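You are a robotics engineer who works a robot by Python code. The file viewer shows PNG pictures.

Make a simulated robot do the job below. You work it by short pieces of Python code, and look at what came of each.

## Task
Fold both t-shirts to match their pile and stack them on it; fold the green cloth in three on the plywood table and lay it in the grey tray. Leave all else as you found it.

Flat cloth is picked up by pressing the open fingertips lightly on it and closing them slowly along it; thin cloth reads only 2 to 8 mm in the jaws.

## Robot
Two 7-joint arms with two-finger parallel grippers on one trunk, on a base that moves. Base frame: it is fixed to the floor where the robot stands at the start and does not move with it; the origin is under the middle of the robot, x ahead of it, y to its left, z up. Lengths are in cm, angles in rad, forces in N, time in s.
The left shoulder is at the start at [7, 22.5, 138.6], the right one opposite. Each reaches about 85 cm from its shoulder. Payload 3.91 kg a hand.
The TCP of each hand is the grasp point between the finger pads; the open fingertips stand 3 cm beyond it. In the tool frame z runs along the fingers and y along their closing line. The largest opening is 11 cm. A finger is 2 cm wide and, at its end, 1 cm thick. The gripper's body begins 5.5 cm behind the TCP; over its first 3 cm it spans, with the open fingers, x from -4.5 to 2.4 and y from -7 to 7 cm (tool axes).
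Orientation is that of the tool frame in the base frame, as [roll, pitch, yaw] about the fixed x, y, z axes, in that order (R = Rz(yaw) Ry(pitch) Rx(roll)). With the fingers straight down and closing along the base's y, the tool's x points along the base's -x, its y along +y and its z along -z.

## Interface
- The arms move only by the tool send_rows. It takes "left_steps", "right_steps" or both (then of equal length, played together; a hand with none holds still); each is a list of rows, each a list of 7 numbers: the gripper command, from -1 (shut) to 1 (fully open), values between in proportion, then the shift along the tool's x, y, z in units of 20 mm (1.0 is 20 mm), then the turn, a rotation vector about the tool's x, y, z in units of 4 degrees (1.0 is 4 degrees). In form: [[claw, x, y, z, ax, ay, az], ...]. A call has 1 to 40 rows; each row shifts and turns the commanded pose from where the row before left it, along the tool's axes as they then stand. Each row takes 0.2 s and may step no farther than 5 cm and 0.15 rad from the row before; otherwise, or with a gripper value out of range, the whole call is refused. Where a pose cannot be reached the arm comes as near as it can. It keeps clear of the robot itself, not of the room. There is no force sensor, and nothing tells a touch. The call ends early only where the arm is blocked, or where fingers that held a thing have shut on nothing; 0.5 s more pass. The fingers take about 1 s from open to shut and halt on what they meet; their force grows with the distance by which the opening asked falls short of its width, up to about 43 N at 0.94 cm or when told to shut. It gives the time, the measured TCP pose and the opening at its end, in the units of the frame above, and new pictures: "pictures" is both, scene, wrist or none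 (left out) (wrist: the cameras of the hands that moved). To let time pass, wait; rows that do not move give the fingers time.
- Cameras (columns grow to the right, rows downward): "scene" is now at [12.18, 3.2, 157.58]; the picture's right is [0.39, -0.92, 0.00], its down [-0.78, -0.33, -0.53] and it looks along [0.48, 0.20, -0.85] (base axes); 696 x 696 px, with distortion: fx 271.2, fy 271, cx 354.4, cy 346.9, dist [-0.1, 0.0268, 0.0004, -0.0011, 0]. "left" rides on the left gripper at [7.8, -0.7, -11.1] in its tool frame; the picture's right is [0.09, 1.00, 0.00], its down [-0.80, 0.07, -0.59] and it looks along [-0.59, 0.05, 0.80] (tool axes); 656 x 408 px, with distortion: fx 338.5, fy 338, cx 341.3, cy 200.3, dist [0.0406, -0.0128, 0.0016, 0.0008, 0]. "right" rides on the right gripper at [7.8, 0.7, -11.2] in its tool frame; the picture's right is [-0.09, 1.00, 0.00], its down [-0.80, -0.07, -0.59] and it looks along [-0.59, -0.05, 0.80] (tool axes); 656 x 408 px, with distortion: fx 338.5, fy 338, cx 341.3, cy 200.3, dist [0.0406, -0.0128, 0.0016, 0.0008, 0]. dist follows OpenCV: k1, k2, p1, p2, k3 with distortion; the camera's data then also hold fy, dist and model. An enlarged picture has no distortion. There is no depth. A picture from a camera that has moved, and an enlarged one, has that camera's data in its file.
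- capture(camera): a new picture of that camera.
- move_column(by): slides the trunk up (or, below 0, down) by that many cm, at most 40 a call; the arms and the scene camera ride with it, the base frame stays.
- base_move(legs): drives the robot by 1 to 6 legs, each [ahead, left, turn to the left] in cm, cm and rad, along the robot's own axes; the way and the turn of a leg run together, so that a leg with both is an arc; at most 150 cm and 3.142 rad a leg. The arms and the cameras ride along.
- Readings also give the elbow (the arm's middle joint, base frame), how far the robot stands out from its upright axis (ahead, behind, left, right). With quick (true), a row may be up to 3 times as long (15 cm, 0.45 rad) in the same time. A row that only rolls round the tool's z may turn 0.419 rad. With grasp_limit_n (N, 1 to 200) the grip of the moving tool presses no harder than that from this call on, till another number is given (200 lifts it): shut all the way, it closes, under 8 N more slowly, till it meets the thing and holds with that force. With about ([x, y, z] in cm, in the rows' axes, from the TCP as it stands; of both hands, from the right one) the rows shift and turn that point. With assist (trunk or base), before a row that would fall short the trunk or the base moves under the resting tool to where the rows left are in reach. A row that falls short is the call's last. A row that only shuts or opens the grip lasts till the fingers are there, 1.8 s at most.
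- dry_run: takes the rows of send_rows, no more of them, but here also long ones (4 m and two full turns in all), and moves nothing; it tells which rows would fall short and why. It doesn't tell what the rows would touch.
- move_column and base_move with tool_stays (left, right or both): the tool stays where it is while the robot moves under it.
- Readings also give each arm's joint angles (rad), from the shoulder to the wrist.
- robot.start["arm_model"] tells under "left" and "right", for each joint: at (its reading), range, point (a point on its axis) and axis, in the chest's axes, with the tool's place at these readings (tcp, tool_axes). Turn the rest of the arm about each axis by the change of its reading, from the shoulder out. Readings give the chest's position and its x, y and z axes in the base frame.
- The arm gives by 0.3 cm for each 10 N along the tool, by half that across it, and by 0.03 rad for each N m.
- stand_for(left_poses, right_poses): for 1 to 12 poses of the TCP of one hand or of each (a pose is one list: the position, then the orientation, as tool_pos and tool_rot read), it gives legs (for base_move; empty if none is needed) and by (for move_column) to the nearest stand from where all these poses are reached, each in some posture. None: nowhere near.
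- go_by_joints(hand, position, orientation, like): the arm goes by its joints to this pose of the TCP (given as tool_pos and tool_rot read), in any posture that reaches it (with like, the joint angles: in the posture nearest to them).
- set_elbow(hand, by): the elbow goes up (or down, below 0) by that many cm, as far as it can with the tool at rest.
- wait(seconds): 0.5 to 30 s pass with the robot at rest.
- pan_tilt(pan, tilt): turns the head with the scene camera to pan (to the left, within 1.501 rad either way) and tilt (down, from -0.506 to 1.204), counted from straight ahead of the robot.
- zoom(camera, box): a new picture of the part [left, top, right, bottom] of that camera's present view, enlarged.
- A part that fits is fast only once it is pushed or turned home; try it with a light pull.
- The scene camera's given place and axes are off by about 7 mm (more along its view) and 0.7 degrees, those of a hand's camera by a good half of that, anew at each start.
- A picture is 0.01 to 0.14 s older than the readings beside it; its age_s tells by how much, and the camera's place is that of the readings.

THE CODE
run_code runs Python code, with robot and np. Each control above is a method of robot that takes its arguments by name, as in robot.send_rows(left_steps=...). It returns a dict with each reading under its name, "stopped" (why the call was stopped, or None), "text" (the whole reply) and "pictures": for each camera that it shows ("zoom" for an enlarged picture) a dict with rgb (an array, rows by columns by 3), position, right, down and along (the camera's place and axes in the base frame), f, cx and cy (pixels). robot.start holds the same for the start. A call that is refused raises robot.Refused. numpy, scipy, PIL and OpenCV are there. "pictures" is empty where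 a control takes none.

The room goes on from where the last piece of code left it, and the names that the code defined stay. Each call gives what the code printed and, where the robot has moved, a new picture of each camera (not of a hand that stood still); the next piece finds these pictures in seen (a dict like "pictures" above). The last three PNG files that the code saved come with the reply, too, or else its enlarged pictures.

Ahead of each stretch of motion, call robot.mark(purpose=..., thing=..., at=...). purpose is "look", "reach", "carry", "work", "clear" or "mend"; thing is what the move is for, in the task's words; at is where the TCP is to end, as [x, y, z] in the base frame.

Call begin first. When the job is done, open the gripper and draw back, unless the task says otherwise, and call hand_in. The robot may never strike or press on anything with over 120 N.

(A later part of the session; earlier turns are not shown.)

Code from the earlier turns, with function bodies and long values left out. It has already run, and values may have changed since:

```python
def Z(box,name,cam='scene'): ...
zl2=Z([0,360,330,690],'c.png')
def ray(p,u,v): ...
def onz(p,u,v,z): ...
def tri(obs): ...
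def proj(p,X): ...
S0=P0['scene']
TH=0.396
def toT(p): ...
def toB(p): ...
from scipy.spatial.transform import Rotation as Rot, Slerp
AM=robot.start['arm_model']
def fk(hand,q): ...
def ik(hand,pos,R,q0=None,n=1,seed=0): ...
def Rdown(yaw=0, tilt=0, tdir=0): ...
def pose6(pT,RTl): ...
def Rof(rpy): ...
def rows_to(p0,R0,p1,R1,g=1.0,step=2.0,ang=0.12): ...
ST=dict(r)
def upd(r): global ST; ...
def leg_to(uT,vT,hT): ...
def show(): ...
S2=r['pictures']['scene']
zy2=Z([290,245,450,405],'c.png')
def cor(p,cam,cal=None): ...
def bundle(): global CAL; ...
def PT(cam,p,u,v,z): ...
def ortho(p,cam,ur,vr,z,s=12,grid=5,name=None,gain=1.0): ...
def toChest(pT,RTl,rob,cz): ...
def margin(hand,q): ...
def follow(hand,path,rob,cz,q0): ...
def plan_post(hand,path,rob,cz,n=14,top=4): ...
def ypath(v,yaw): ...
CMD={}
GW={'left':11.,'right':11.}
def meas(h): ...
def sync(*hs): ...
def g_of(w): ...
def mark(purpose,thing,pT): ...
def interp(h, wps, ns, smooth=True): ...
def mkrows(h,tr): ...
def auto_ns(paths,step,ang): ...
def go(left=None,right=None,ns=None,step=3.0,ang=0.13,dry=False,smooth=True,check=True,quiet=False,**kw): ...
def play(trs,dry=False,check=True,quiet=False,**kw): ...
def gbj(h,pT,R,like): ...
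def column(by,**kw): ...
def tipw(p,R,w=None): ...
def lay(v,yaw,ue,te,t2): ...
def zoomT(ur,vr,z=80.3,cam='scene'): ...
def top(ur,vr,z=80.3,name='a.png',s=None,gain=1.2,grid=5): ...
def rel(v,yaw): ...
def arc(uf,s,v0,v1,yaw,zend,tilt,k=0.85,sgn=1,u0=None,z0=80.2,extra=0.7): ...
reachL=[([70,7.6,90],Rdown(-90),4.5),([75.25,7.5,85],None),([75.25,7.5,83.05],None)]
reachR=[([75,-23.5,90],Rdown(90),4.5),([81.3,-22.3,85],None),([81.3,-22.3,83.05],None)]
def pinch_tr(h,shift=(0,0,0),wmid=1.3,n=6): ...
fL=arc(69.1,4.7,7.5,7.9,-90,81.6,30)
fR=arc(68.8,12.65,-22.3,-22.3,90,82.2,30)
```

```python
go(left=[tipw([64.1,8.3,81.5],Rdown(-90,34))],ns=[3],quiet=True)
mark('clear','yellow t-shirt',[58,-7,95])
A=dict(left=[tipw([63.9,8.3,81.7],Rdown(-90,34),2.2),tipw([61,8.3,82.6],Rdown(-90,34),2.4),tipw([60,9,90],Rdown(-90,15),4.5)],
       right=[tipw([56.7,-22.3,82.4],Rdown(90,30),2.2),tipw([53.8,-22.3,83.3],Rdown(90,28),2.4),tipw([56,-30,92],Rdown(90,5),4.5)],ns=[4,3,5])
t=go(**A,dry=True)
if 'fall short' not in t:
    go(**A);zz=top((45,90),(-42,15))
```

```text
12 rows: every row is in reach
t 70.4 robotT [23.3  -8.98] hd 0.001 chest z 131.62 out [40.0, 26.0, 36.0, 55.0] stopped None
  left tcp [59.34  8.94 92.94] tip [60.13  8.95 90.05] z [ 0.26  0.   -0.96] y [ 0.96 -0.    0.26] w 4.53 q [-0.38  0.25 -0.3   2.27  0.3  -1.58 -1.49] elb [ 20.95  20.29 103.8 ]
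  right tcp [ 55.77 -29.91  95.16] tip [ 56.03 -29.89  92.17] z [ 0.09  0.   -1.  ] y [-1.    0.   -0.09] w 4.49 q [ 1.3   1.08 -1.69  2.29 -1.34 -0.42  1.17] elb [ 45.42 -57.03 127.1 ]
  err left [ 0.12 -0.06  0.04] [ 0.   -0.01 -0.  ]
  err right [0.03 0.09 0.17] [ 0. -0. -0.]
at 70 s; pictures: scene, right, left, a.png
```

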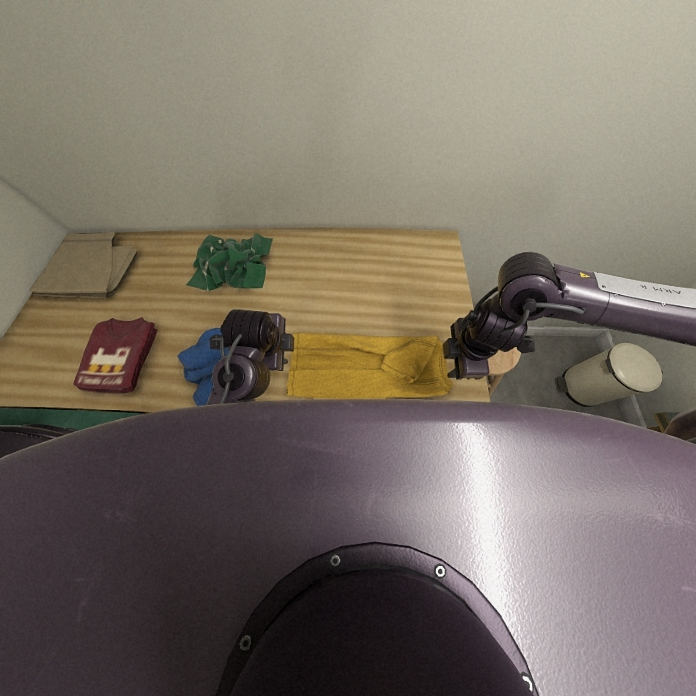

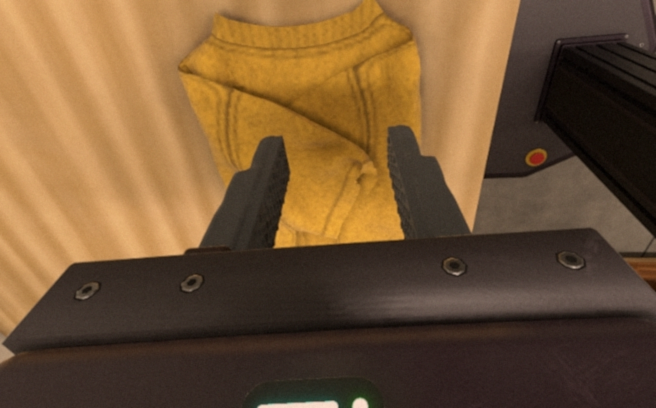

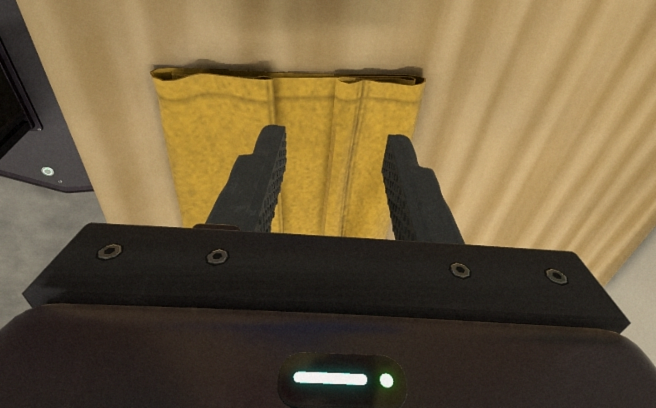

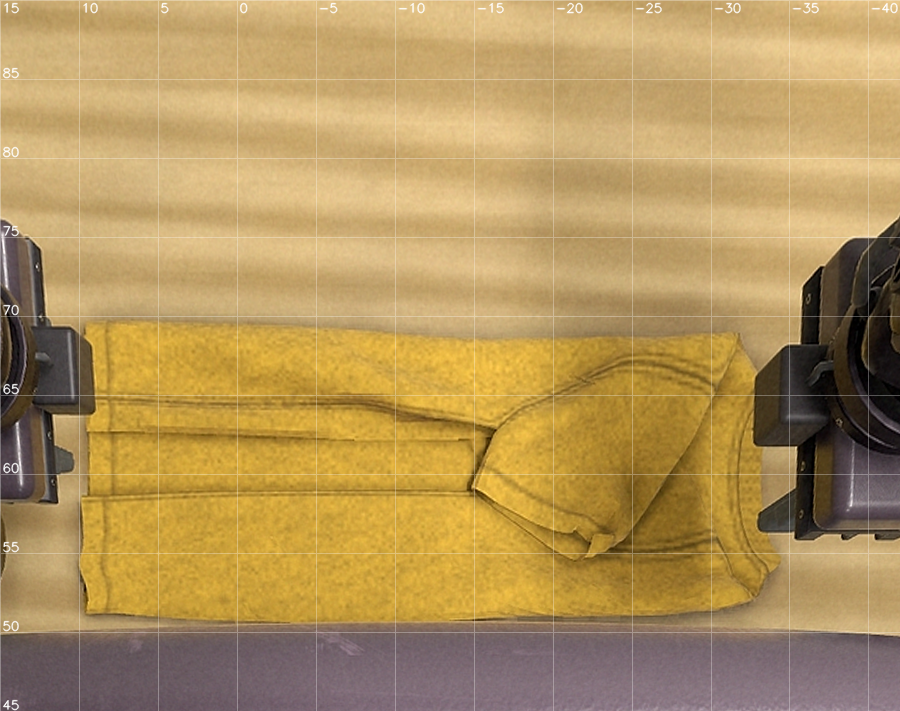

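```python
def Rt(yaw,tu=0,tv=0):
    # fingers leaned by tu toward +u and by tv toward +v
    t=np.hypot(tu,tv);return Rdown(yaw,t,np.degrees(np.arctan2(tv,tu)))
def arcv(u0,u1,vf,s,yaw,tu,zend,tilt,k=0.8,z0=80.5,extra=1.2):
    w=[]
    for ph in (35,70,105,140,180):
        f=ph/180;c=np.cos(np.radians(ph))
        w.append(tipw([u0+(u1-u0)*f,vf+s*c+extra*f,z0+k*s*np.sin(np.radians(ph))+(zend-z0)*f],Rt(yaw,tu,tilt*f)))
    return w
hL=arcv(54.2,54.3,-12.2,19.2,0,6,82.5,20);hR=arcv(66.3,66.0,-12.2,19.2,180,-6,82.5,20)
rL=[tipw([52,12,91],Rt(-45,6),4.5),tipw([54.2,9.3,85],Rt(0,6)),tipw([54.2,9.3,80.4],Rt(0,6))]
rR=[tipw([68,-8,92],Rt(135,0),4.5),tipw([66.3,9.3,85],Rt(180,-6)),tipw([66.3,9.3,80.4],Rt(180,-6))]
go(left=rL+hL,right=rR+hR,ns=[9,8,3,4,4,4,4,4],dry=True)
rob=(23.3,-9,0)
for h,pth in(('left',rL+hL),('right',rR+hR)):
    o=follow(h,[w[:2] for w in pth],rob,131.6,ST[h+'_joint angles'])
    for e,q in o:print(h,round(e,2),q,fk(h,q)[2][3]+[23.3,-9,131.6])
_=plan_post('left',[w[:2] for w in rL[1:]+hL],rob,131.6)
```

```text
40 rows: left hand would fall short: row 13, 14, 15, 16, 17, 23, 24, 25, 26, 27, 28, 29, 30, 31, 32, 33 (row 13: the arm would meet the robot's body; short by 0.7 cm and 0.07 rad; no clear posture reaches the last pose from here; it does with the base 0.0 cm ahead and -20.0 to the left; with assist the robot looks for a place from which the rows are in reach)
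right hand would fall short: row 15, 16, 17, 18, 19, 20 (row 15: the arm would meet the robot's body; short by 2.2 cm and 0.087 rad; another posture of the arm reaches the last pose; with assist the robot looks for a place from which the rows are in reach)
left 0.0 [-0.57  0.32 -0.26  2.43  0.53 -1.72 -0.91] [ 16.22  22.17 106.47]
left 0.0 [-0.43  0.31 -0.45  2.2   0.8  -1.6  -0.27] [ 19.73  21.6  104.68]
left 0.0 [-0.48  0.13 -0.34  2.07  0.72 -1.45 -0.37] [ 17.77  16.38 104.37]
left 0.0 [-0.16  0.5  -0.76  2.27  0.53 -1.81  0.34] [ 27.11  26.56 104.91]
left 1.9 [-0.01  0.27 -0.85  2.25  0.   -1.99  0.86] [ 30.91  19.74 102.36]
left 3.83 [ 0.2   0.01 -1.08  1.94  0.   -1.99  1.06] [ 36.99  11.94 102.49]
left 1.2 [ 0.34 -0.33 -1.19  1.39  0.   -1.99  1.18] [ 39.95   1.8  105.73]
left 3.11 [ 0.34 -0.38 -1.28  1.09  0.03 -1.75  1.23] [ 39.6    0.31 106.3 ]
right 0.0 [ 1.42  0.18 -1.72  1.47 -1.38 -0.13  0.51] [ 59.43 -35.1  126.93]
right 1.96 [ 1.05 -0.38 -1.34  0.63 -1.37 -0.53 -0.68] [ 53.68 -18.82 118.55]
right 2.08 [ 0.62 -0.38 -0.72  0.7  -0.94 -1.29 -1.43] [ 47.17 -19.38 110.34]
right 3.39 [ 0.54 -0.38 -0.4   0.98 -1.45 -1.56 -1.16] [ 45.69 -19.88 108.95]
right 1.02 [ 0.18 -0.28 -0.45  1.71 -0.   -1.99 -2.64] [ 36.87 -22.64 103.82]
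right 2.64 [ 0.03 -0.23 -0.18  1.96 -0.   -1.99 -2.94] [ 32.94 -24.59 102.56]
right 1.97 [ 0.06 -0.38  0.29  1.9  -0.43 -1.99 -2.98] [ 33.7  -21.12 103.75]
right 0.38 [ 0.22 -0.38  0.7   1.59 -0.76 -1.9  -2.98] [ 37.68 -21.78 104.34]
left err 3.83 marg 0.02 [-0.19  0.48 -0.73  2.13  1.45 -1.71 -0.6 ] elb [  2.95  34.91 -26.91] -> [ 0.34 -0.38 -1.28  1.09  0.03 -1.75  1.23] elb [ 16.3    9.31 -25.3 ]
left err 7.75 marg 0.02 [ 0.72  0.97 -1.34  2.15 -1.32 -0.73  2.59] elb [ 19.36  45.8  -13.46] -> [ 0.34 -0.38 -1.28  1.09  0.03 -1.75  1.23] elb [ 16.3    9.31 -25.3 ]
left err 7.75 marg 0.02 [ 1.57  0.78 -2.32  2.19 -0.88 -0.5   2.83] elb [28.98 42.23 -1.14] -> [ 0.34 -0.38 -1.28  1.09  0.03 -1.75  1.23] elb [ 16.3    9.31 -25.3 ]
at 70 s; pictures: scene
```

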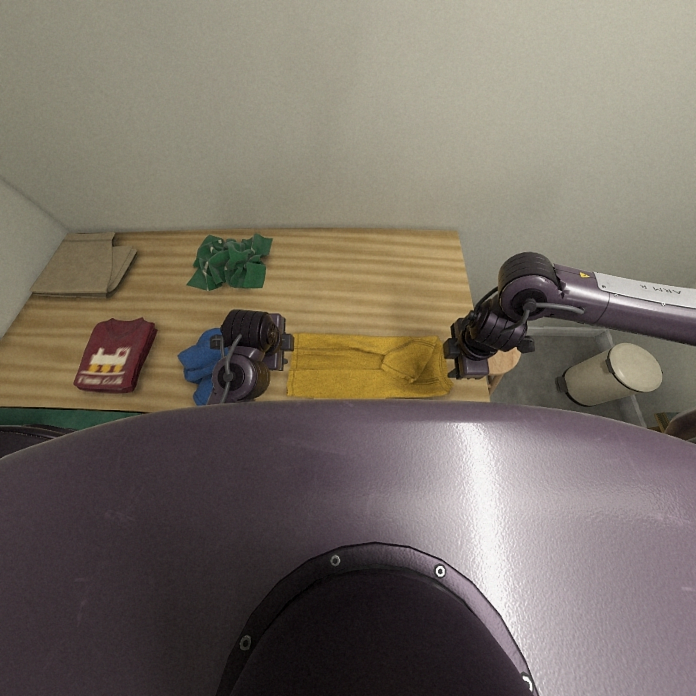

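```python
import itertools,time
_M={}
for h in('left','right'):
    m=AM[h];ax=np.array(m['axis']);ax/=np.linalg.norm(ax,axis=1)[:,None]
    K=np.array([[[0,-a[2],a[1]],[a[2],0,-a[0]],[-a[1],a[0],0]] for a in ax])
    U_,_,V_=np.linalg.svd(np.array(m['tool_axes']).T)
    _M[h]=dict(P=np.array(m['point']),A=ax,K=K,K2=K@K,at=np.array(m['at']),lo=np.array(m['range'])[:,0],hi=np.array(m['range'])[:,1],tcp=np.array(m['tcp']),R=U_@V_)
def fkb(h,Q):
    m=_M[h];n=len(Q);R=np.tile(np.eye(3),(n,1,1));t=np.zeros((n,3));P=np.zeros((n,7,3));A=np.zeros((n,7,3));d=Q-m['at']
    for i in range(7):
        P[:,i]=R@m['P'][i]+t;A[:,i]=R@m['A'][i]
        Ri=np.eye(3)+np.sin(d[:,i])[:,None,None]*m['K'][i]+(1-np.cos(d[:,i]))[:,None,None]*m['K2'][i]
        R=R@Ri;t=P[:,i]-R@m['P'][i]
    return R@m['tcp']+t,R@m['R'],P,A
def ikb(h,pos,Rg,Q,it=25,center=0.15):
    m=_M[h];Q=Q.copy();mid=(m['lo']+m['hi'])/2;rng=(m['hi']-m['lo'])/2
    for k in range(it):
        p,R,P,A=fkb(h,Q)
        e=np.c_[pos-p,20*Rot.from_matrix(Rg@R.transpose(0,2,1)).as_rotvec()]
        J=np.concatenate([np.cross(A,p[:,None]-P),20*A],2).transpose(0,2,1)
        Ji=J.transpose(0,2,1)@np.linalg.inv(J@J.transpose(0,2,1)+4*np.eye(6))
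        dq=(Ji@e[...,None])[...,0]
        if k<it-6:
            g=center*(np.exp(-(Q-m['lo'])/.15)-np.exp(-(m['hi']-Q)/.15));dq+=g-(Ji@J@g[...,None])[...,0]
        dq*=np.minimum(1,.35/np.abs(dq).max(1).clip(1e-9))[:,None]
        Q=np.clip(Q+dq,m['lo']+.01,m['hi']-.01)
    p,R,P,A=fkb(h,Q);e=np.linalg.norm(np.c_[pos-p,20*Rot.from_matrix(Rg@R.transpose(0,2,1)).as_rotvec()],axis=1)
    return Q,e,P,p
def segd(a0,a1,b0,b1):
    t=np.linspace(0,1,7)[None,:,None];A=a0[:,None]+(a1-a0)[:,None]*t;B=b0[:,None]+(b1-b0)[:,None]*t
    return np.linalg.norm(A[:,:,None]-B[:,None],axis=-1).min((1,2))
QUP=np.array([1.5,.6,-2.0,1.7,-1.1,0.,1.0])
def evalstands(stands,L,Rr,q0=None):
    S=np.array(stands,float);n=len(S);Rz=Rot.from_euler('z',S[:,2:3],degrees=True).as_matrix();o=S[:,[0,1,3]]
    err=np.zeros(n);mar=np.full(n,9.);dist=np.full(n,99.);body=np.full(n,99.);Q={};first={}
    for h in('left','right'):Q[h]=np.tile(QUP if q0 is None else q0[h],(n,1))
    for k in range(len(L or Rr)):
        PP={}
        for h,pth in(('left',L),('right',Rr)):
            if pth is None:continue
            pos=(Rz.transpose(0,2,1)@(np.array(pth[k][0])-o)[...,None])[...,0]-[.45,.3,0];Rg=Rz.transpose(0,2,1)@pth[k][1]
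            Q[h],e,P,p=ikb(h,pos,Rg,Q[h],it=40 if k==0 else 20);PP[h]=P
            if k==0:first[h]=Q[h].copy()
            err=np.maximum(err,e);mar=np.minimum(mar,np.minimum(Q[h]-_M[h]['lo'],_M[h]['hi']-Q[h]).min(1))
            for a in np.linspace(0,1,5):
                X=P[:,3]*(1-a)+P[:,4]*a;d=np.maximum(np.abs(X-[0,0,-8])-[15,15,18],0);body=np.minimum(body,np.linalg.norm(d,axis=1))
        if len(PP)==2:
            for i in(3,4):
                for j in(3,4):dist=np.minimum(dist,segd(PP['left'][:,i],PP['left'][:,i+1],PP['right'][:,j],PP['right'][:,j+1]))
    return err,mar,dist,body,first
def best(stands,L,Rr,top=8,q0=None):
    err,mar,dist,body,first=evalstands(stands,L,Rr,q0)
    sc=np.minimum.reduce([mar,(dist-12)/20,(body-7)/20])-err
    idx=np.argsort(-sc)[:top]
    for i in idx:print(stands[i],'err %.2f mar %.2f arms %.1f body %.1f'%(err[i],mar[i],dist[i],body[i]),*[first[h][i] for h in first])
    return [(stands[i],{h:first[h][i] for h in first}) for i in idx]
def okstand(u,v): return u<=31 and np.hypot(max(50-u,0),max(v+35,-41-v,0))>29 and v<=19
stands=[(u,v,hd,cz) for u in range(10,32,4) for v in range(-30,20,4) for hd in range(-60,41,15) for cz in(122,131.6,140) if okstand(u,v)]
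pickL=[tipw([54.2,-12.5,81],Rt(0,6,-15)),tipw([54.2,-18,103],Rt(0,6,0))];pickR=[tipw([66.2,-12.5,81],Rt(180,-6,-15)),tipw([66.2,-18,103],Rt(180,-6,0))]
t0=time.time();print(len(stands))
print('near=left');b1=best(stands,rL[2:]+hL+pickL,rR[2:]+hR+pickR)
print('near=right');b2=best(stands,rR[2:]+hR,rL[2:]+hL);print(time.time()-t0)
```

```text
1449
near=left
(18, -22, 15, 122) err 13.09 mar 0.01 arms 11.6 body 15.1 [ 1.51  0.9  -1.93  1.93 -1.12 -0.24  2.29] [ 1.45 -0.39 -2.56  0.31 -0.38  1.14  0.55]
(18, -30, 30, 122) err 13.89 mar 0.01 arms 12.5 body 14.0 [ 1.52  0.63 -1.92  1.59 -1.1  -0.08  2.  ] [ 1.39 -0.39 -2.56  0.18 -0.15  1.24  0.86]
(26, -18, 15, 140) err 13.93 mar 0.01 arms 10.4 body 3.0 [ 0.98  0.8  -1.94  1.72 -0.7  -0.55  2.05] [ 1.02 -0.39 -2.56  0.21 -0.38  0.83  0.54]
(14, -26, 15, 122) err 14.15 mar 0.01 arms 12.1 body 17.2 [ 1.52  0.88 -1.92  1.74 -1.1  -0.15  2.15] [ 1.49 -0.39 -2.56  0.39 -0.02  1.06  0.87]
(22, -22, 15, 122) err 14.50 mar 0.01 arms 11.6 body 11.1 [ 1.5   1.   -1.95  2.06 -1.12 -0.3   2.31] [ 1.52 -0.39 -2.56  0.53 -0.81  0.89  0.24]
(26, -18, 15, 122) err 14.99 mar 0.01 arms 11.5 body 6.2 [ 1.47  0.97 -1.97  2.21 -1.14 -0.4   2.47] [ 1.5  -0.39 -2.1   0.74 -1.18  0.43 -0.03]
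(10, -26, 15, 122) err 15.12 mar 0.01 arms 9.8 body 17.6 [ 1.52  0.77 -1.91  1.58 -1.1  -0.09  2.11] [ 1.51 -0.36 -2.56  0.39 -0.01  1.04  0.86]
(18, -26, 15, 122) err 15.58 mar 0.01 arms 11.6 body 13.5 [ 1.51  0.99 -1.93  1.89 -1.1  -0.21  2.17] [ 1.41 -0.39 -2.56  0.25 -0.1   1.14  0.83]
near=right
(30, 2, -60, 140) err 0.00 mar 0.04 arms 15.3 body 0.4 [ 0.72  1.42 -2.13  1.93 -0.23 -0.37 -0.34] [ 0.19 -0.36 -1.76  1.01 -0.55 -1.2   1.25]
(30, -2, -45, 131.6) err 0.27 mar 0.01 arms 14.9 body 0.0 [ 1.11  1.58 -2.14  2.16 -0.68 -0.4  -0.44] [ 0.2  -0.39 -1.54  1.17 -1.03 -1.43  1.79]
(30, 2, -60, 131.6) err 0.57 mar 0.01 arms 15.3 body 0.0 [ 0.95  1.74 -2.17  2.21 -0.45 -0.4  -0.41] [ 0.16 -0.37 -1.59  1.22 -1.02 -1.43  1.58]
(30, 2, -45, 131.6) err 0.63 mar 0.01 arms 12.7 body 0.0 [ 1.15  1.44 -2.12  2.15 -0.75 -0.41 -0.29] [ 0.37 -0.39 -1.58  1.2  -1.37 -1.27  2.18]
(30, 6, -60, 131.6) err 1.02 mar 0.01 arms 14.3 body 0.0 [ 1.02  1.64 -2.14  2.21 -0.56 -0.43 -0.26] [ 0.28 -0.37 -1.57  1.23 -1.31 -1.33  1.85]
(30, -2, -60, 131.6) err 1.38 mar 0.01 arms 15.8 body 0.0 [ 0.87  1.82 -2.21  2.2  -0.34 -0.35 -0.53] [ 0.1  -0.39 -1.68  1.17 -0.76 -1.45  1.39]
(26, 6, -60, 131.6) err 1.79 mar 0.01 arms 13.8 body 0.0 [ 1.11  1.68 -2.15  2.13 -0.63 -0.32 -0.3 ] [ 0.25 -0.39 -1.5   1.13 -1.05 -1.37  1.51]
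(30, -2, -60, 140) err 2.05 mar 0.01 arms 16.0 body 0.0 [ 0.63  1.47 -2.14  1.92 -0.12 -0.33 -0.42] [ 0.08 -0.39 -1.81  0.92 -0.32 -1.22  1.05]
3.459881067276001
at 70 s; pictures: none, as the robot has not moved
```

```python
def sh(w,dv): return (np.array(w[0])+[0,dv,0],w[1])
for D in (22,26):
    def pth(u,yaw,tu,tilt): return [tipw([u,9.3,80.4],Rt(yaw,tu)),tipw([u,-12.2+D/2,93],Rt(yaw,tu,5)),sh(tipw([u,-30,82.5],Rt(yaw,tu,tilt)),D)]
    stands=[(u,v,hd,cz) for u in range(6,32,4) for v in range(-20,20,3) for hd in range(-45,46,15) for cz in(122,131.6,140) if okstand(u,v) and okstand(u,v-D)]
    print(D,'near=left');best(stands,pth(54.2,0,6,15),pth(66.2,180,-6,15),top=4)
    print(D,'near=left+pick');best(stands,pth(54.2,0,6,15)+[sh(w,D) for w in pickL],pth(66.2,180,-6,15)+[sh(w,D) for w in pickR],top=4)
    print(D,'near=right');best(stands,pth(66.2,180,-6,15),pth(54.2,0,6,15),top=4)
stands=[(u,v,hd,cz) for u in range(6,32,4) for v in range(-45,20,3) for hd in range(-30,91,15) for cz in(122,131.6,140) if okstand(u,v)]
print('pick');best(stands,pickL,pickR)
stands=[(u,v,hd,cz) for u in range(18,34,3) for v in range(-5,21,3) for hd in range(-105,-40,15) for cz in(122,131.6,140) if okstand(u,v)]
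print('fold one stand');_=best(stands,rR[2:]+hR,rL[2:]+hL)
```

```text
22 near=left
(18, -20, 30, 122) err 0.00 mar 0.11 arms 13.3 body 16.0 [ 1.52  0.45 -1.93  1.7  -1.12 -0.16  2.28] [ 1.54 -0.16 -2.19  0.74 -1.11  0.52 -0.04]
(18, -17, 30, 131.6) err 0.00 mar 0.05 arms 13.5 body 16.7 [ 1.24  0.35 -1.88  1.49 -1.03 -0.33  2.14] [ 1.32 -0.16 -2.2   0.59 -1.03  0.42 -0.13]
(18, -17, 30, 122) err 0.00 mar 0.04 arms 14.1 body 14.6 [ 1.52  0.39 -1.93  1.72 -1.13 -0.17  2.36] [ 1.58 -0.02 -2.14  0.96 -1.09  0.43  0.01]
(22, -5, 15, 140) err 0.00 mar 0.01 arms 13.3 body 11.1 [ 0.95  0.4  -1.87  1.54 -0.89 -0.62  2.32] [ 1.12 -0.2  -2.15  0.64 -0.97  0.18 -0.32]
22 near=left+pick
(30, 10, 0, 140) err 1.78 mar 0.01 arms 12.6 body 0.0 [ 0.61  0.29 -1.66  1.6  -1.04 -1.01  2.63] [ 1.18  0.06 -2.15  1.25 -0.93 -0.1  -0.32]
(18, -14, 30, 122) err 2.12 mar 0.01 arms 11.8 body 15.2 [ 1.52  0.31 -1.93  1.72 -1.13 -0.18  2.44] [ 1.6   0.1  -2.13  1.13 -1.07  0.37  0.04]
(30, 13, -15, 140) err 2.05 mar 0.01 arms 12.0 body 0.0 [ 0.41  0.42 -1.43  1.67 -1.   -1.13  2.64] [ 1.11 -0.16 -2.11  1.03 -1.01 -0.07 -0.56]
(18, -5, 15, 122) err 2.80 mar 0.01 arms 11.4 body 16.6 [ 1.49  0.39 -1.91  1.9  -1.2  -0.29  2.79] [ 1.61 -0.02 -2.13  1.15 -1.08  0.36 -0.09]
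22 near=right
(26, 16, -45, 140) err 0.00 mar 0.20 arms 16.2 body 11.2 [ 1.14  0.83 -2.12  1.64 -0.72 -0.23 -0.04] [ 0.75 -0.18 -1.83  1.17 -1.02 -0.75  2.01]
(30, 19, -45, 140) err 0.00 mar 0.26 arms 15.9 body 12.2 [ 1.14  0.72 -2.12  1.66 -0.74 -0.28  0.08] [ 0.82 -0.04 -1.91  1.38 -1.   -0.73  2.1 ]
(30, 16, -45, 140) err 0.00 mar 0.22 arms 15.9 body 10.6 [ 1.11  0.81 -2.12  1.72 -0.71 -0.32  0.03] [ 0.76 -0.1  -1.89  1.33 -1.02 -0.78  2.11]
(26, 16, -45, 131.6) err 0.00 mar 0.17 arms 15.7 body 11.3 [ 1.34  0.97 -2.11  1.9  -0.9  -0.23  0.06] [ 1.02 -0.23 -1.88  1.43 -1.24 -0.58  2.42]
26 near=left
(18, -17, 30, 122) err 0.00 mar 0.12 arms 14.1 body 16.5 [ 1.52  0.39 -1.93  1.72 -1.13 -0.17  2.36] [ 1.58 -0.02 -2.14  0.96 -1.09  0.43  0.01]
(18, -17, 30, 131.6) err 0.00 mar 0.15 arms 13.5 body 18.5 [ 1.24  0.35 -1.88  1.49 -1.03 -0.33  2.14] [ 1.32 -0.16 -2.2   0.59 -1.03  0.42 -0.13]
(18, -14, 30, 131.6) err 0.00 mar 0.07 arms 14.4 body 17.1 [ 1.23  0.29 -1.88  1.49 -1.05 -0.35  2.21] [ 1.36 -0.   -2.14  0.83 -1.01  0.31 -0.1 ]
(18, -14, 30, 122) err 0.00 mar 0.07 arms 14.5 body 15.0 [ 1.52  0.31 -1.93  1.72 -1.13 -0.18  2.44] [ 1.6   0.1  -2.13  1.13 -1.07  0.37  0.04]
26 near=left+pick
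(18, -11, 30, 122) err 0.98 mar 0.01 arms 10.9 body 14.7 [ 1.52  0.23 -1.93  1.72 -1.14 -0.18  2.51] [ 1.62  0.21 -2.12  1.26 -1.06  0.31  0.05]
(30, 13, 0, 140) err 1.83 mar 0.01 arms 12.5 body 0.0 [ 0.58  0.2  -1.62  1.52 -1.07 -1.03  2.63] [ 1.19  0.15 -2.16  1.33 -0.91 -0.12 -0.35]
(30, 19, -15, 140) err 2.02 mar 0.01 arms 11.9 body 0.0 [ 0.4   0.22 -1.37  1.49 -1.04 -1.18  2.61] [ 1.18 -0.01 -2.16  1.17 -0.96 -0.06 -0.59]
(26, 13, 0, 140) err 2.32 mar 0.01 arms 12.8 body 0.0 [ 0.68  0.17 -1.65  1.44 -1.07 -0.92  2.63] [ 1.2   0.1  -2.15  1.18 -0.92 -0.03 -0.42]
26 near=right
(26, 19, -45, 140) err 0.00 mar 0.23 arms 16.3 body 13.0 [ 1.16  0.74 -2.11  1.58 -0.74 -0.2   0.01] [ 0.82 -0.13 -1.86  1.22 -1.   -0.68  2.03]
(30, 19, -45, 140) err 0.00 mar 0.24 arms 16.0 body 12.2 [ 1.14  0.72 -2.12  1.66 -0.74 -0.28  0.08] [ 0.82 -0.04 -1.91  1.38 -1.   -0.73  2.1 ]
(26, 16, -45, 140) err 0.00 mar 0.19 arms 16.1 body 11.2 [ 1.14  0.83 -2.12  1.64 -0.72 -0.23 -0.04] [ 0.75 -0.18 -1.83  1.17 -1.02 -0.75  2.01]
(26, 19, -45, 131.6) err 0.00 mar 0.24 arms 15.7 body 13.1 [ 1.36  0.87 -2.11  1.84 -0.91 -0.19  0.11] [ 1.08 -0.16 -1.91  1.48 -1.2  -0.53  2.4 ]
pick
(18, -33, 45, 131.6) err 0.00 mar 0.20 arms 15.4 body 17.5 [ 1.18  0.03 -1.82  1.22 -1.   -0.07  1.94] [ 1.43  0.26 -2.22  1.04 -1.16  0.33  0.04]
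(18, -36, 45, 131.6) err 0.00 mar 0.21 arms 14.9 body 19.6 [ 1.2   0.07 -1.82  1.2  -0.99 -0.03  1.89] [ 1.4   0.14 -2.24  0.86 -1.18  0.41 -0.  ]
(18, -30, 45, 131.6) err 0.00 mar 0.14 arms 15.8 body 15.4 [ 1.16 -0.01 -1.81  1.23 -1.   -0.11  1.98] [ 1.44  0.37 -2.21  1.18 -1.15  0.26  0.06]
(18, -24, 30, 140) err 0.00 mar 0.15 arms 14.9 body 17.3 [ 0.96  0.13 -1.81  1.22 -0.82 -0.27  2.01] [ 1.16 -0.02 -2.22  0.63 -1.14  0.26 -0.25]
(18, -33, 45, 122) err 0.00 mar 0.17 arms 14.8 body 15.6 [ 1.42  0.09 -1.81  1.46 -1.07  0.04  2.15] [ 1.7   0.34 -2.27  1.31 -1.21  0.43  0.14]
(18, -33, 45, 140) err 0.00 mar 0.17 arms 14.8 body 16.7 [ 1.   -0.07 -1.84  0.9  -0.89 -0.07  1.72] [ 1.16  0.09 -2.22  0.59 -1.11  0.36 -0.12]
(18, -30, 45, 140) err 0.00 mar 0.14 arms 16.0 body 15.9 [ 0.97 -0.11 -1.83  0.91 -0.89 -0.12  1.75] [ 1.2   0.23 -2.19  0.81 -1.08  0.25 -0.08]
(18, -30, 45, 122) err 0.00 mar 0.13 arms 15.0 body 13.5 [ 1.4   0.03 -1.8   1.47 -1.08  0.    2.21] [ 1.72  0.44 -2.27  1.43 -1.21  0.37  0.16]
fold one stand
(30, 4, -60, 140) err 0.00 mar 0.04 arms 13.8 body 0.9 [ 0.77  1.39 -2.13  1.94 -0.28 -0.38 -0.29] [ 0.24 -0.34 -1.75  1.05 -0.65 -1.18  1.34]
(30, 1, -60, 140) err 0.00 mar 0.03 arms 15.6 body 0.4 [ 0.7   1.44 -2.13  1.93 -0.2  -0.36 -0.36] [ 0.16 -0.37 -1.77  0.99 -0.5  -1.21  1.2 ]
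(30, -2, -45, 131.6) err 0.27 mar 0.01 arms 14.9 body 0.0 [ 1.11  1.58 -2.14  2.16 -0.68 -0.4  -0.44] [ 0.2  -0.39 -1.54  1.17 -1.03 -1.43  1.79]
(30, 1, -60, 131.6) err 0.46 mar 0.01 arms 15.5 body 0.0 [ 0.93  1.77 -2.18  2.21 -0.42 -0.39 -0.44] [ 0.14 -0.38 -1.61  1.21 -0.96 -1.44  1.53]
(30, 1, -45, 131.6) err 0.47 mar 0.01 arms 13.6 body 0.0 [ 1.14  1.48 -2.13  2.16 -0.73 -0.41 -0.33] [ 0.29 -0.38 -1.53  1.2  -1.29 -1.35  2.05]
(27, 7, -60, 131.6) err 0.63 mar 0.01 arms 13.1 body 0.0 [ 1.1   1.64 -2.14  2.14 -0.64 -0.35 -0.26] [ 0.29 -0.39 -1.51  1.16 -1.18 -1.33  1.66]
(30, 4, -60, 131.6) err 0.80 mar 0.01 arms 14.9 body 0.0 [ 0.98  1.69 -2.16  2.21 -0.51 -0.42 -0.33] [ 0.2  -0.36 -1.56  1.23 -1.15 -1.41  1.68]
(30, 7, -60, 131.6) err 1.12 mar 0.01 arms 13.9 body 0.0 [ 1.04  1.61 -2.14  2.2  -0.59 -0.43 -0.22] [ 0.36 -0.37 -1.61  1.23 -1.37 -1.24  1.95]
at 70 s; pictures: none, as the robot has not moved
```

```python
D=24
def pth(u,yaw,tu,tilt): return [tipw([u,9.3,80.4],Rt(yaw,tu)),tipw([u,-12.2+D/2,93],Rt(yaw,tu,5)),sh(tipw([u,-30,82.5],Rt(yaw,tu,tilt)),D),sh(tipw([u,-33,84],Rt(yaw,tu,tilt)),D)]
stands=[(u,v,hd,cz) for u in range(12,30,2) for v in range(-26,0,2) for hd in range(15,56,5) for cz in(131.6,) if okstand(u,v) and okstand(u,v-D)]
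best(stands,pth(54.2,0,6,15),pth(66.2,180,-6,15),top=4)
print('present postures');best(stands,pth(54.2,0,6,15),pth(66.2,180,-6,15),top=4,q0={h:np.array(ST[h+'_joint angles']) for h in('left','right')})
# pile: lay from far to near
def pl(v,yaw,tv): return [tipw([73,v,105],Rt(yaw,5,tv)),tipw([63,v,95],Rt(yaw,15,tv)),tipw([53.5,v,85],Rt(yaw,35,tv)),tipw([50,v,86],Rt(yaw,35,tv))]
stands=[(u,v,hd,cz) for u in range(14,33,2) for v in range(6,22,2) for hd in range(20,76,5) for cz in(124,131.6,140)]
print('pile');_=best(stands,pl(67,-90,-6),pl(55,90,6),top=8)
print('green table edge',[PT('scene',S2,0,412,h) for h in (70,75,80)],[PT('scene',S0,200,385,h) for h in (70,75,80)],[PT('scene',zl2,625,207,h) for h in (70,75,80)])
print(tri([(cor(zy2,'scene'),0,0),(cor(zy2,'scene'),0,1)]) if 0 else '')
print('stool',[PT('scene',S2,490,348,h) for h in (45,60)],[PT('scene',S0,487,346,h) for h in (45,60)])
```

```text
(22, -26, 40, 131.6) err 0.00 mar 0.15 arms 13.8 body 15.6 [ 1.27  0.37 -1.89  1.41 -1.   -0.24  1.89] [ 1.29 -0.22 -2.29  0.45 -0.99  0.53  0.03]
(22, -26, 45, 131.6) err 0.00 mar 0.09 arms 15.1 body 14.8 [ 1.27  0.24 -1.89  1.31 -1.01 -0.22  1.84] [ 1.34  0.   -2.14  0.7  -1.    0.36  0.06]
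(20, -24, 40, 131.6) err 0.00 mar 0.08 arms 14.2 body 16.0 [ 1.26  0.28 -1.88  1.35 -1.02 -0.24  1.92] [ 1.31 -0.12 -2.21  0.54 -1.01  0.45 -0.03]
(20, -22, 35, 131.6) err 0.00 mar 0.10 arms 13.5 body 15.8 [ 1.26  0.38 -1.89  1.46 -1.01 -0.29  2.01] [ 1.3  -0.21 -2.26  0.49 -1.01  0.49 -0.05]
present postures
(18, -12, 20, 131.6) err 0.00 mar 0.03 arms 16.0 body 5.0 [-0.05  0.03 -0.55  1.7   0.7  -1.54 -0.49] [ 1.26 -0.28 -2.15  0.48 -1.11  0.37 -0.31]
(20, -18, 25, 131.6) err 0.00 mar 0.02 arms 14.5 body 5.0 [-0.06  0.   -0.44  1.7   0.66 -1.54 -0.66] [ 1.27 -0.39 -2.43  0.41 -0.96  0.62 -0.05]
(20, -16, 25, 131.6) err 0.00 mar 0.04 arms 16.3 body 4.8 [-0.06  0.01 -0.5   1.71  0.66 -1.54 -0.6 ] [ 1.26 -0.26 -2.09  0.5  -1.12  0.32 -0.25]
(18, -10, 15, 131.6) err 0.00 mar 0.02 arms 15.0 body 4.8 [-0.09  0.06 -0.55  1.76  0.73 -1.54 -0.45] [ 1.27 -0.38 -2.29  0.45 -1.05  0.49 -0.28]
pile
(30, 20, 50, 140) err 0.41 mar 0.01 arms 11.8 body 11.4 [ 1.61 -0.31 -2.5   0.46 -0.9   0.93  0.23] [ 1.73  0.4  -2.01  1.52 -1.15  0.05  1.99]
(28, 20, 45, 140) err 0.52 mar 0.01 arms 11.9 body 10.6 [ 1.6  -0.23 -2.46  0.46 -0.95  0.89  0.2 ] [ 1.71  0.28 -1.99  1.37 -1.15  0.09  1.89]
(26, 20, 40, 140) err 1.16 mar 0.01 arms 11.9 body 10.3 [ 1.6  -0.15 -2.41  0.46 -1.    0.85  0.16] [ 1.68  0.15 -1.99  1.19 -1.15  0.14  1.78]
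(32, 20, 55, 140) err 1.73 mar 0.01 arms 11.7 body 12.3 [ 1.61 -0.38 -2.55  0.47 -0.83  0.96  0.28] [ 1.75  0.52 -2.02  1.65 -1.16  0.    2.09]
(24, 20, 35, 140) err 2.09 mar 0.01 arms 12.0 body 10.0 [ 1.6  -0.06 -2.36  0.46 -1.04  0.81  0.14] [ 1.65 -0.01 -1.99  0.98 -1.16  0.2   1.65]
(32, 20, 50, 140) err 2.27 mar 0.01 arms 12.7 body 9.8 [ 1.63 -0.2  -2.27  0.59 -1.06  0.71  0.09] [ 1.74  0.38 -2.01  1.56 -1.15  0.04  2.05]
(22, 20, 35, 140) err 2.31 mar 0.01 arms 10.9 body 11.0 [ 1.56 -0.15 -2.56  0.36 -0.82  1.02  0.35] [ 1.64 -0.02 -2.    0.89 -1.16  0.23  1.59]
(30, 20, 45, 140) err 2.49 mar 0.01 arms 13.1 body 9.2 [ 1.63 -0.11 -2.23  0.61 -1.09  0.67  0.09] [ 1.72  0.27 -1.99  1.42 -1.15  0.08  1.95]
green table edge [array([ 47.77, 113.98,  70.  ]), array([ 47.02, 106.92,  75.  ]), array([46.27, 99.85, 80.  ])] [array([49.66, 54.83, 70.  ]), array([47.53, 51.62, 75.  ]), array([45.4, 48.4, 80. ])] [array([11.84, 54.11, 70.  ]), array([11.7 , 51.46, 75.  ]), array([11.55, 48.81, 80.  ])]

stool [array([ 83.82, -69.66,  45.  ]), array([ 77.23, -61.38,  60.  ])] [array([ 82.36, -66.32,  45.  ]), array([ 73.03, -57.64,  60.  ])]
at 70 s; pictures: none, as the robot has not moved
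```

```python
stands=[(u,v,hd,cz) for u in range(18,33,2) for v in range(10,31,2) for hd in range(20,76,5) for cz in(124,131.6,140)]
for tv in (6,15,25):
    print('pile tv',tv)
    best([s for s in stands if s[1]<=20],pl(67,-90,-tv),pl(55,90,tv),top=3)
    best(stands,pl(67,-90,-tv),pl(55,90,tv),top=2)
L=[pose6(w[0],w[1]) for w in pl(67,-90,-12)];R_=[pose6(w[0],w[1]) for w in pl(55,90,12)]
def standT(s):
    if s['legs'] is None:return None
    x,y,h=ST['robot x, y, heading']
    for a,l,t in s['legs']:
        V=np.eye(2) if abs(t)<1e-6 else np.array([[np.sin(t),-(1-np.cos(t))],[1-np.cos(t),np.sin(t)]])/t
        d=np.array([[np.cos(h),-np.sin(h)],[np.sin(h),np.cos(h)]])@V@[a,l];x+=d[0];y+=d[1];h+=t
    return toT([x,y,0])[:2],round(np.degrees(h-TH)),ST['chest position'][2]+s['by']
print(standT(robot.stand_for(left_poses=L,right_poses=R_)))
for v in(80,90,100):
    print(v,standT(robot.stand_for(left_poses=[pose6([30,v,85],Rdown(0))])),standT(robot.stand_for(left_poses=[pose6([0,v,85],Rdown(0))])))
```

```text
pile tv 6
(30, 20, 50, 140) err 0.41 mar 0.01 arms 11.8 body 11.4 [ 1.61 -0.31 -2.5   0.46 -0.9   0.93  0.23] [ 1.73  0.4  -2.01  1.52 -1.15  0.05  1.99]
(28, 20, 45, 140) err 0.52 mar 0.01 arms 11.9 body 10.6 [ 1.6  -0.23 -2.46  0.46 -0.95  0.89  0.2 ] [ 1.71  0.28 -1.99  1.37 -1.15  0.09  1.89]
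(26, 20, 40, 140) err 1.16 mar 0.01 arms 11.9 body 10.3 [ 1.6  -0.15 -2.41  0.46 -1.    0.85  0.16] [ 1.68  0.15 -1.99  1.19 -1.15  0.14  1.78]
(20, 30, 25, 140) err 0.00 mar 0.12 arms 14.8 body 12.8 [ 1.67  0.19 -2.1   0.89 -1.09  0.46  0.36] [ 1.67  0.06 -1.98  1.11 -1.14  0.18  1.53]
(20, 30, 30, 140) err 0.00 mar 0.11 arms 14.1 body 14.3 [ 1.63 -0.01 -2.15  0.69 -1.1   0.56  0.3 ] [ 1.69  0.21 -1.99  1.24 -1.13  0.14  1.59]
pile tv 15
(30, 20, 45, 140) err 0.00 mar 0.09 arms 18.6 body 10.9 [ 1.6  -0.15 -2.44  0.48 -0.91  1.02  0.17] [ 1.63  0.44 -1.87  1.57 -1.08 -0.12  1.91]
(28, 20, 40, 140) err 0.00 mar 0.09 arms 18.9 body 11.1 [ 1.6  -0.06 -2.4   0.49 -0.97  0.98  0.14] [ 1.61  0.32 -1.86  1.43 -1.08 -0.07  1.81]
(32, 20, 50, 140) err 0.00 mar 0.07 arms 18.4 body 10.6 [ 1.6  -0.23 -2.49  0.48 -0.84  1.06  0.22] [ 1.64  0.55 -1.88  1.7  -1.1  -0.17  2.01]
(20, 30, 30, 140) err 0.00 mar 0.32 arms 20.8 body 13.9 [ 1.6  -0.01 -2.21  0.59 -1.03  0.78  0.27] [ 1.61  0.39 -1.86  1.4  -1.04  0.    1.55]
(18, 30, 25, 140) err 0.00 mar 0.29 arms 20.9 body 14.4 [ 1.6   0.09 -2.19  0.6  -1.05  0.76  0.27] [ 1.6   0.23 -1.86  1.2  -1.04  0.08  1.45]
pile tv 25
(28, 20, 35, 140) err 0.00 mar 0.16 arms 25.5 body 11.6 [ 1.58  0.09 -2.41  0.5  -0.91  1.15  0.13] [ 1.51  0.36 -1.76  1.49 -0.94 -0.2   1.7 ]
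(32, 20, 40, 140) err 0.00 mar 0.14 arms 26.2 body 10.3 [ 1.6   0.09 -2.3   0.6  -1.02  1.04  0.03] [ 1.51  0.45 -1.77  1.67 -0.96 -0.29  1.84]
(26, 20, 30, 140) err 0.00 mar 0.13 arms 25.7 body 11.5 [ 1.58  0.17 -2.38  0.51 -0.95  1.12  0.1 ] [ 1.5   0.23 -1.76  1.33 -0.93 -0.13  1.6 ]
(18, 28, 20, 140) err 0.00 mar 0.31 arms 27.7 body 13.1 [ 1.58  0.26 -2.22  0.58 -0.99  0.96  0.21] [ 1.51  0.18 -1.78  1.16 -0.91  0.04  1.35]
(18, 30, 20, 140) err 0.00 mar 0.37 arms 28.4 body 12.8 [ 1.59  0.29 -2.15  0.67 -1.01  0.87  0.24] [ 1.51  0.25 -1.78  1.24 -0.9   0.03  1.35]
(array([15.75, 36.01]), 15, 131.62)
80 (array([23.28, 13.52]), 0, 131.62) (array([15.78, 13.51]), 0, 121.62)
90 (array([23.27, 21.02]), 0, 121.62) (array([15.76, 28.51]), 0, 131.62)
100 (array([23.26, 28.52]), 0, 121.62) (array([ 8.25, 36.  ]), 0, 131.62)
at 70 s; pictures: scene
```

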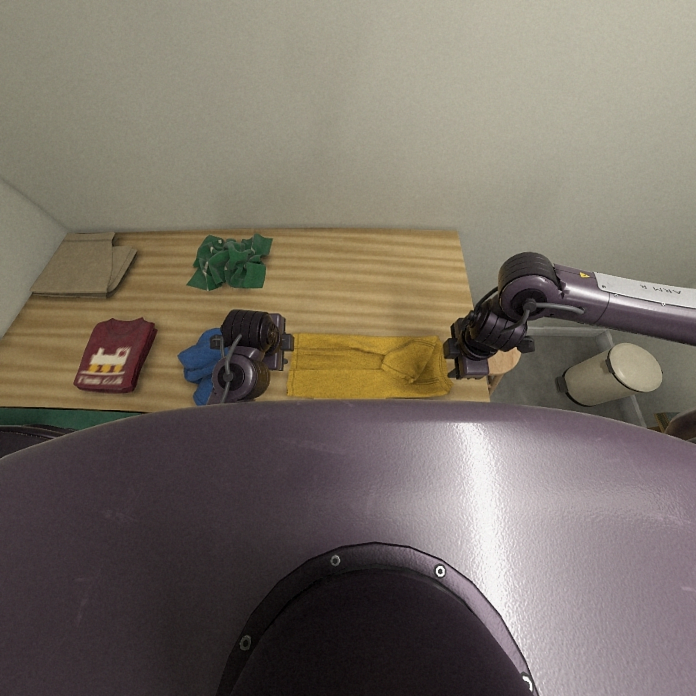

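```python
for D in (0,20):
  for tl,tr in((6,6),(15,15),(15,5),(5,15),(25,10),(10,25)):
    def pth(u,yaw,tu,tilt): return [tipw([u,9.3,80.4],Rt(yaw,tu)),tipw([u,-12.2+D/2,94],Rt(yaw,tu,3)),sh(tipw([u,-30,82.5],Rt(yaw,tu,tilt)),D),sh(tipw([u,-32,85],Rt(yaw,tu,tilt)),D),sh(tipw([u,-12.5,81],Rt(yaw,tu,-10)),D),sh(tipw([u,-20,103],Rt(yaw,tu,0)),D)]
    stands=[(u,v,hd,cz) for u in range(9,34,4) for v in range(-46,0,4) for hd in range(15,91,15) for cz in(122,131.6,140) if okstand(u,v) and okstand(u,v-D)]
    print(D,tl,tr,end=' ');best(stands,pth(54,0,tl,8),pth(66.4,180,-tr,8),top=1)
```

```text
0 6 6 (25, -18, 15, 122) err 9.44 mar 0.01 arms 11.4 body 7.2 [ 1.48  0.95 -1.97  2.19 -1.14 -0.39  2.47] [ 1.51 -0.39 -2.16  0.7  -1.15  0.48 -0.04]
0 15 15 (21, -34, 60, 131.6) err 5.52 mar 0.01 arms 20.3 body 2.0 [ 1.22  0.   -1.85  0.93 -0.88 -0.09  1.44] [ 1.28  0.07 -2.4   0.37 -0.83  0.87  0.17]
0 15 5 (21, -30, 45, 131.6) err 4.93 mar 0.01 arms 16.3 body 5.0 [ 1.22  0.4  -1.85  1.38 -0.84 -0.27  1.68] [ 1.26 -0.26 -2.56  0.3  -0.81  0.79  0.24]
0 5 15 (29, -14, 15, 140) err 8.91 mar 0.01 arms 17.2 body 0.0 [ 0.94  0.75 -1.96  1.79 -0.72 -0.65  2.14] [ 1.03 -0.39 -2.56  0.31 -0.64  0.82  0.18]
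0 25 10 (21, -30, 60, 140) err 0.00 mar 0.01 arms 23.5 body 0.4 [ 0.98  0.05 -1.86  0.91 -0.53 -0.17  1.29] [ 1.11  0.08 -2.36  0.33 -0.74  0.68  0.16]
0 10 25 (21, -34, 60, 140) err 6.86 mar 0.01 arms 21.9 body 0.0 [ 1.04 -0.39 -2.42  0.26 -0.69  0.39  1.61] [ 1.15  0.16 -2.56  0.39 -0.01  0.98  0.81]
20 6 6 (21, -26, 45, 122) err 0.00 mar 0.09 arms 14.3 body 13.1 [ 1.52  0.27 -1.92  1.51 -1.11 -0.07  2.03] [ 1.58  0.12 -2.13  0.98 -1.08  0.41  0.15]
20 15 15 (21, -30, 60, 131.6) err 0.00 mar 0.13 arms 20.0 body 14.2 [ 1.21  0.01 -1.84  1.05 -0.89 -0.17  1.53] [ 1.34  0.31 -2.13  0.73 -0.95  0.55  0.06]
20 15 5 (21, -26, 45, 122) err 0.00 mar 0.16 arms 17.7 body 11.5 [ 1.43  0.42 -1.83  1.66 -1.02 -0.26  1.96] [ 1.58  0.12 -2.13  1.   -1.08  0.39  0.17]
20 5 15 (21, -26, 45, 122) err 0.00 mar 0.08 arms 15.3 body 13.3 [ 1.53  0.25 -1.93  1.49 -1.12 -0.05  2.03] [ 1.54  0.09 -2.17  0.83 -1.08  0.63  0.05]
20 25 10 (21, -22, 45, 131.6) err 0.00 mar 0.20 arms 23.9 body 10.6 [ 1.12  0.46 -1.85  1.62 -0.62 -0.52  1.68] [ 1.36  0.17 -2.12  0.88 -0.98  0.37  0.04]
20 10 25 (21, -22, 45, 122) err 0.00 mar 0.02 arms 20.8 body 9.8 [ 1.48  0.27 -1.88  1.63 -1.09 -0.19  2.11] [ 1.54  0.21 -2.18  0.89 -1.06  0.78 -0.01]
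at 70 s; pictures: none, as the robot has not moved
```

```python
D=20;tl,tr=15,9
def pth(u,yaw,tu,tilt): return [tipw([u,9.3,80.4],Rt(yaw,tu)),tipw([u,-12.2+D/2,94],Rt(yaw,tu,3)),sh(tipw([u,-30,82.5],Rt(yaw,tu,tilt)),D),sh(tipw([u,-32,85],Rt(yaw,tu,tilt)),D),sh(tipw([u,-12.5,81],Rt(yaw,tu,-10)),D),sh(tipw([u,-20,103],Rt(yaw,tu,0)),D)]
stands=[(u,v,hd,cz) for u in (18,19,20) for v in range(-34,-18,1) for hd in range(35,71,5) for cz in(131.6,)]
bb=best(stands,pth(54,0,tl,8),pth(66.4,180,-tr,8),top=5)
(su,sv,sh_,_),qf=bb[0]
mark('reach','yellow t-shirt',[53,9,93])
r=upd(robot.base_move(legs=[leg_to(su,sv,np.radians(sh_))]));sync();show()
```

```text
(20, -26, 50, 131.6) err 0.00 mar 0.15 arms 18.3 body 13.8 [ 1.21  0.21 -1.84  1.3  -0.87 -0.3   1.71] [ 1.35  0.15 -2.14  0.74 -0.98  0.42  0.03]
(20, -21, 40, 131.6) err 0.00 mar 0.14 arms 18.1 body 12.5 [ 1.19  0.38 -1.85  1.54 -0.87 -0.43  1.9 ] [ 1.34  0.03 -2.15  0.74 -1.    0.41 -0.03]
(20, -23, 45, 131.6) err 0.00 mar 0.14 arms 18.8 body 12.8 [ 1.2   0.3  -1.85  1.44 -0.87 -0.38  1.82] [ 1.35  0.12 -2.14  0.78 -0.99  0.4   0.01]
(20, -28, 55, 131.6) err 0.00 mar 0.13 arms 18.8 body 14.3 [ 1.21  0.1  -1.84  1.16 -0.88 -0.23  1.62] [ 1.35  0.24 -2.13  0.78 -0.97  0.41  0.06]
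(20, -31, 60, 131.6) err 0.00 mar 0.13 arms 18.0 body 15.5 [ 1.21 -0.03 -1.84  0.96 -0.89 -0.14  1.49] [ 1.34  0.28 -2.13  0.73 -0.97  0.44  0.08]
t 73.2 robotT [ 19.96 -26.23] hd 0.878 chest z 131.62 out [40.0, 26.0, 36.0, 54.0] stopped None
  left tcp [29.22 13.35 92.88] tip [29.72 13.97 89.99] z [ 0.17  0.2  -0.96] y [0.62 0.74 0.26] w 4.53 q [-0.38  0.24 -0.3   2.27  0.3  -1.58 -1.49] elb [ -4.    -9.06 103.8 ]
  right tcp [ 56.8 -14.3  95.1] tip [ 56.96 -14.09  92.11] z [ 0.05  0.07 -1.  ] y [-0.64 -0.77 -0.09] w 4.49 q [ 1.3   1.08 -1.69  2.29 -1.33 -0.42  1.17] elb [ 71.   -39.66 127.1 ]
at 73 s; pictures: scene, right, left
```

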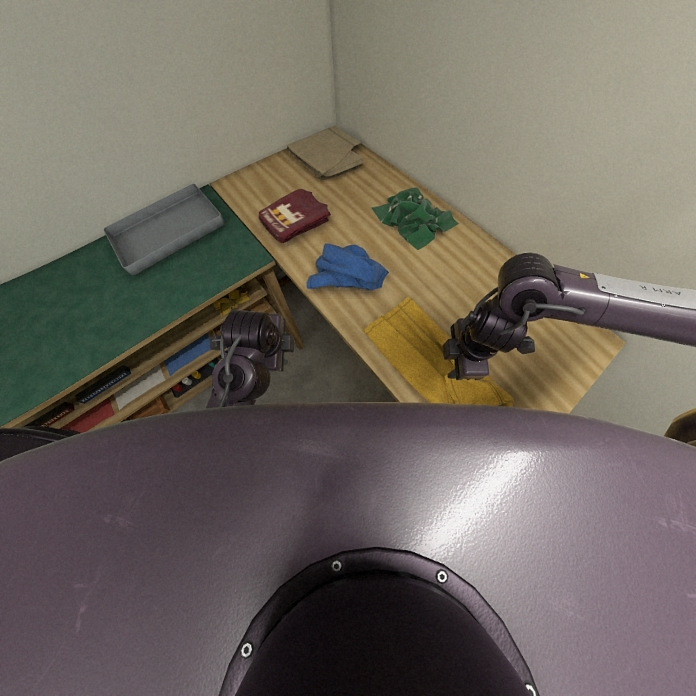

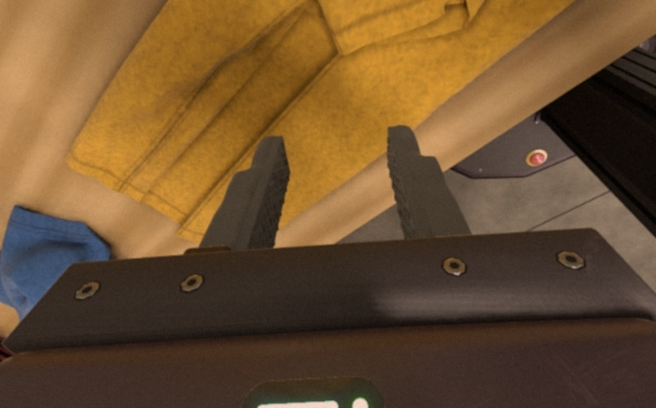

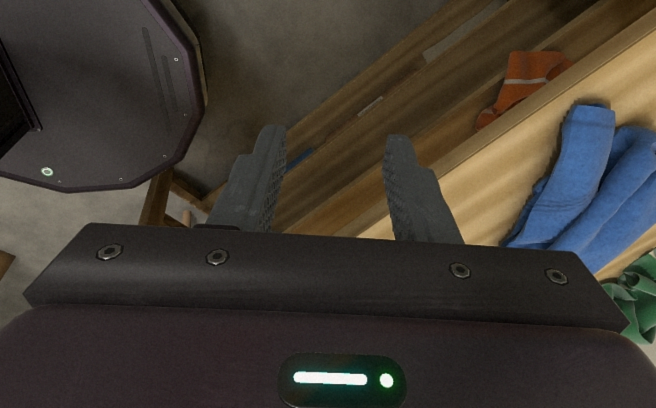

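```python
W5=dict(seen)
zt5=Z([90,165,240,315],'a.png');zs5=Z([130,240,340,450],'b.png');zb5=Z([295,215,405,325],'c.png')
def robT():
    x,y,h=ST['robot x, y, heading'];p=toT([x,y,0]);return (p[0],p[1],h-TH)
def likeq(h,w,q0=QUP):
    pos,Rg=toChest(w[0],w[1],robT(),ST['chest position'][2]);Q,e,P,p=ikb(h,pos[None],Rg[None],np.array([q0],float),it=50);print('ik',e,Q[0]);return Q[0]
w=tipw([53,8,91],Rt(0,15))
r=gbj('left',w[0],w[1],likeq('left',w,qf['left']));show()
```

```text
ik [0.] [ 1.44  0.28 -1.82  1.59 -1.05 -0.23  1.96]
t 77.5 robotT [ 19.95 -26.25] hd 0.878 chest z 131.54 out [52.0, 26.0, 36.0, 55.0] stopped None
  left tcp [52.22  7.95 93.94] tip [52.98  7.94 91.04] z [ 0.25 -0.   -0.97] y [-0.  1. -0.] w 4.53 q [ 1.41  0.29 -1.77  1.6  -1.09 -0.26  1.95] elb [ 20.28  20.24 126.6 ]
  right tcp [ 56.82 -14.39  95.1 ] tip [ 56.98 -14.18  92.11] z [ 0.05  0.07 -1.  ] y [-0.64 -0.77 -0.09] w 4.49 q [ 1.3   1.08 -1.69  2.3  -1.34 -0.42  1.18] elb [ 70.96 -39.75 127.1 ]
at 78 s; pictures: scene, left, a.png, b.png, c.png
```

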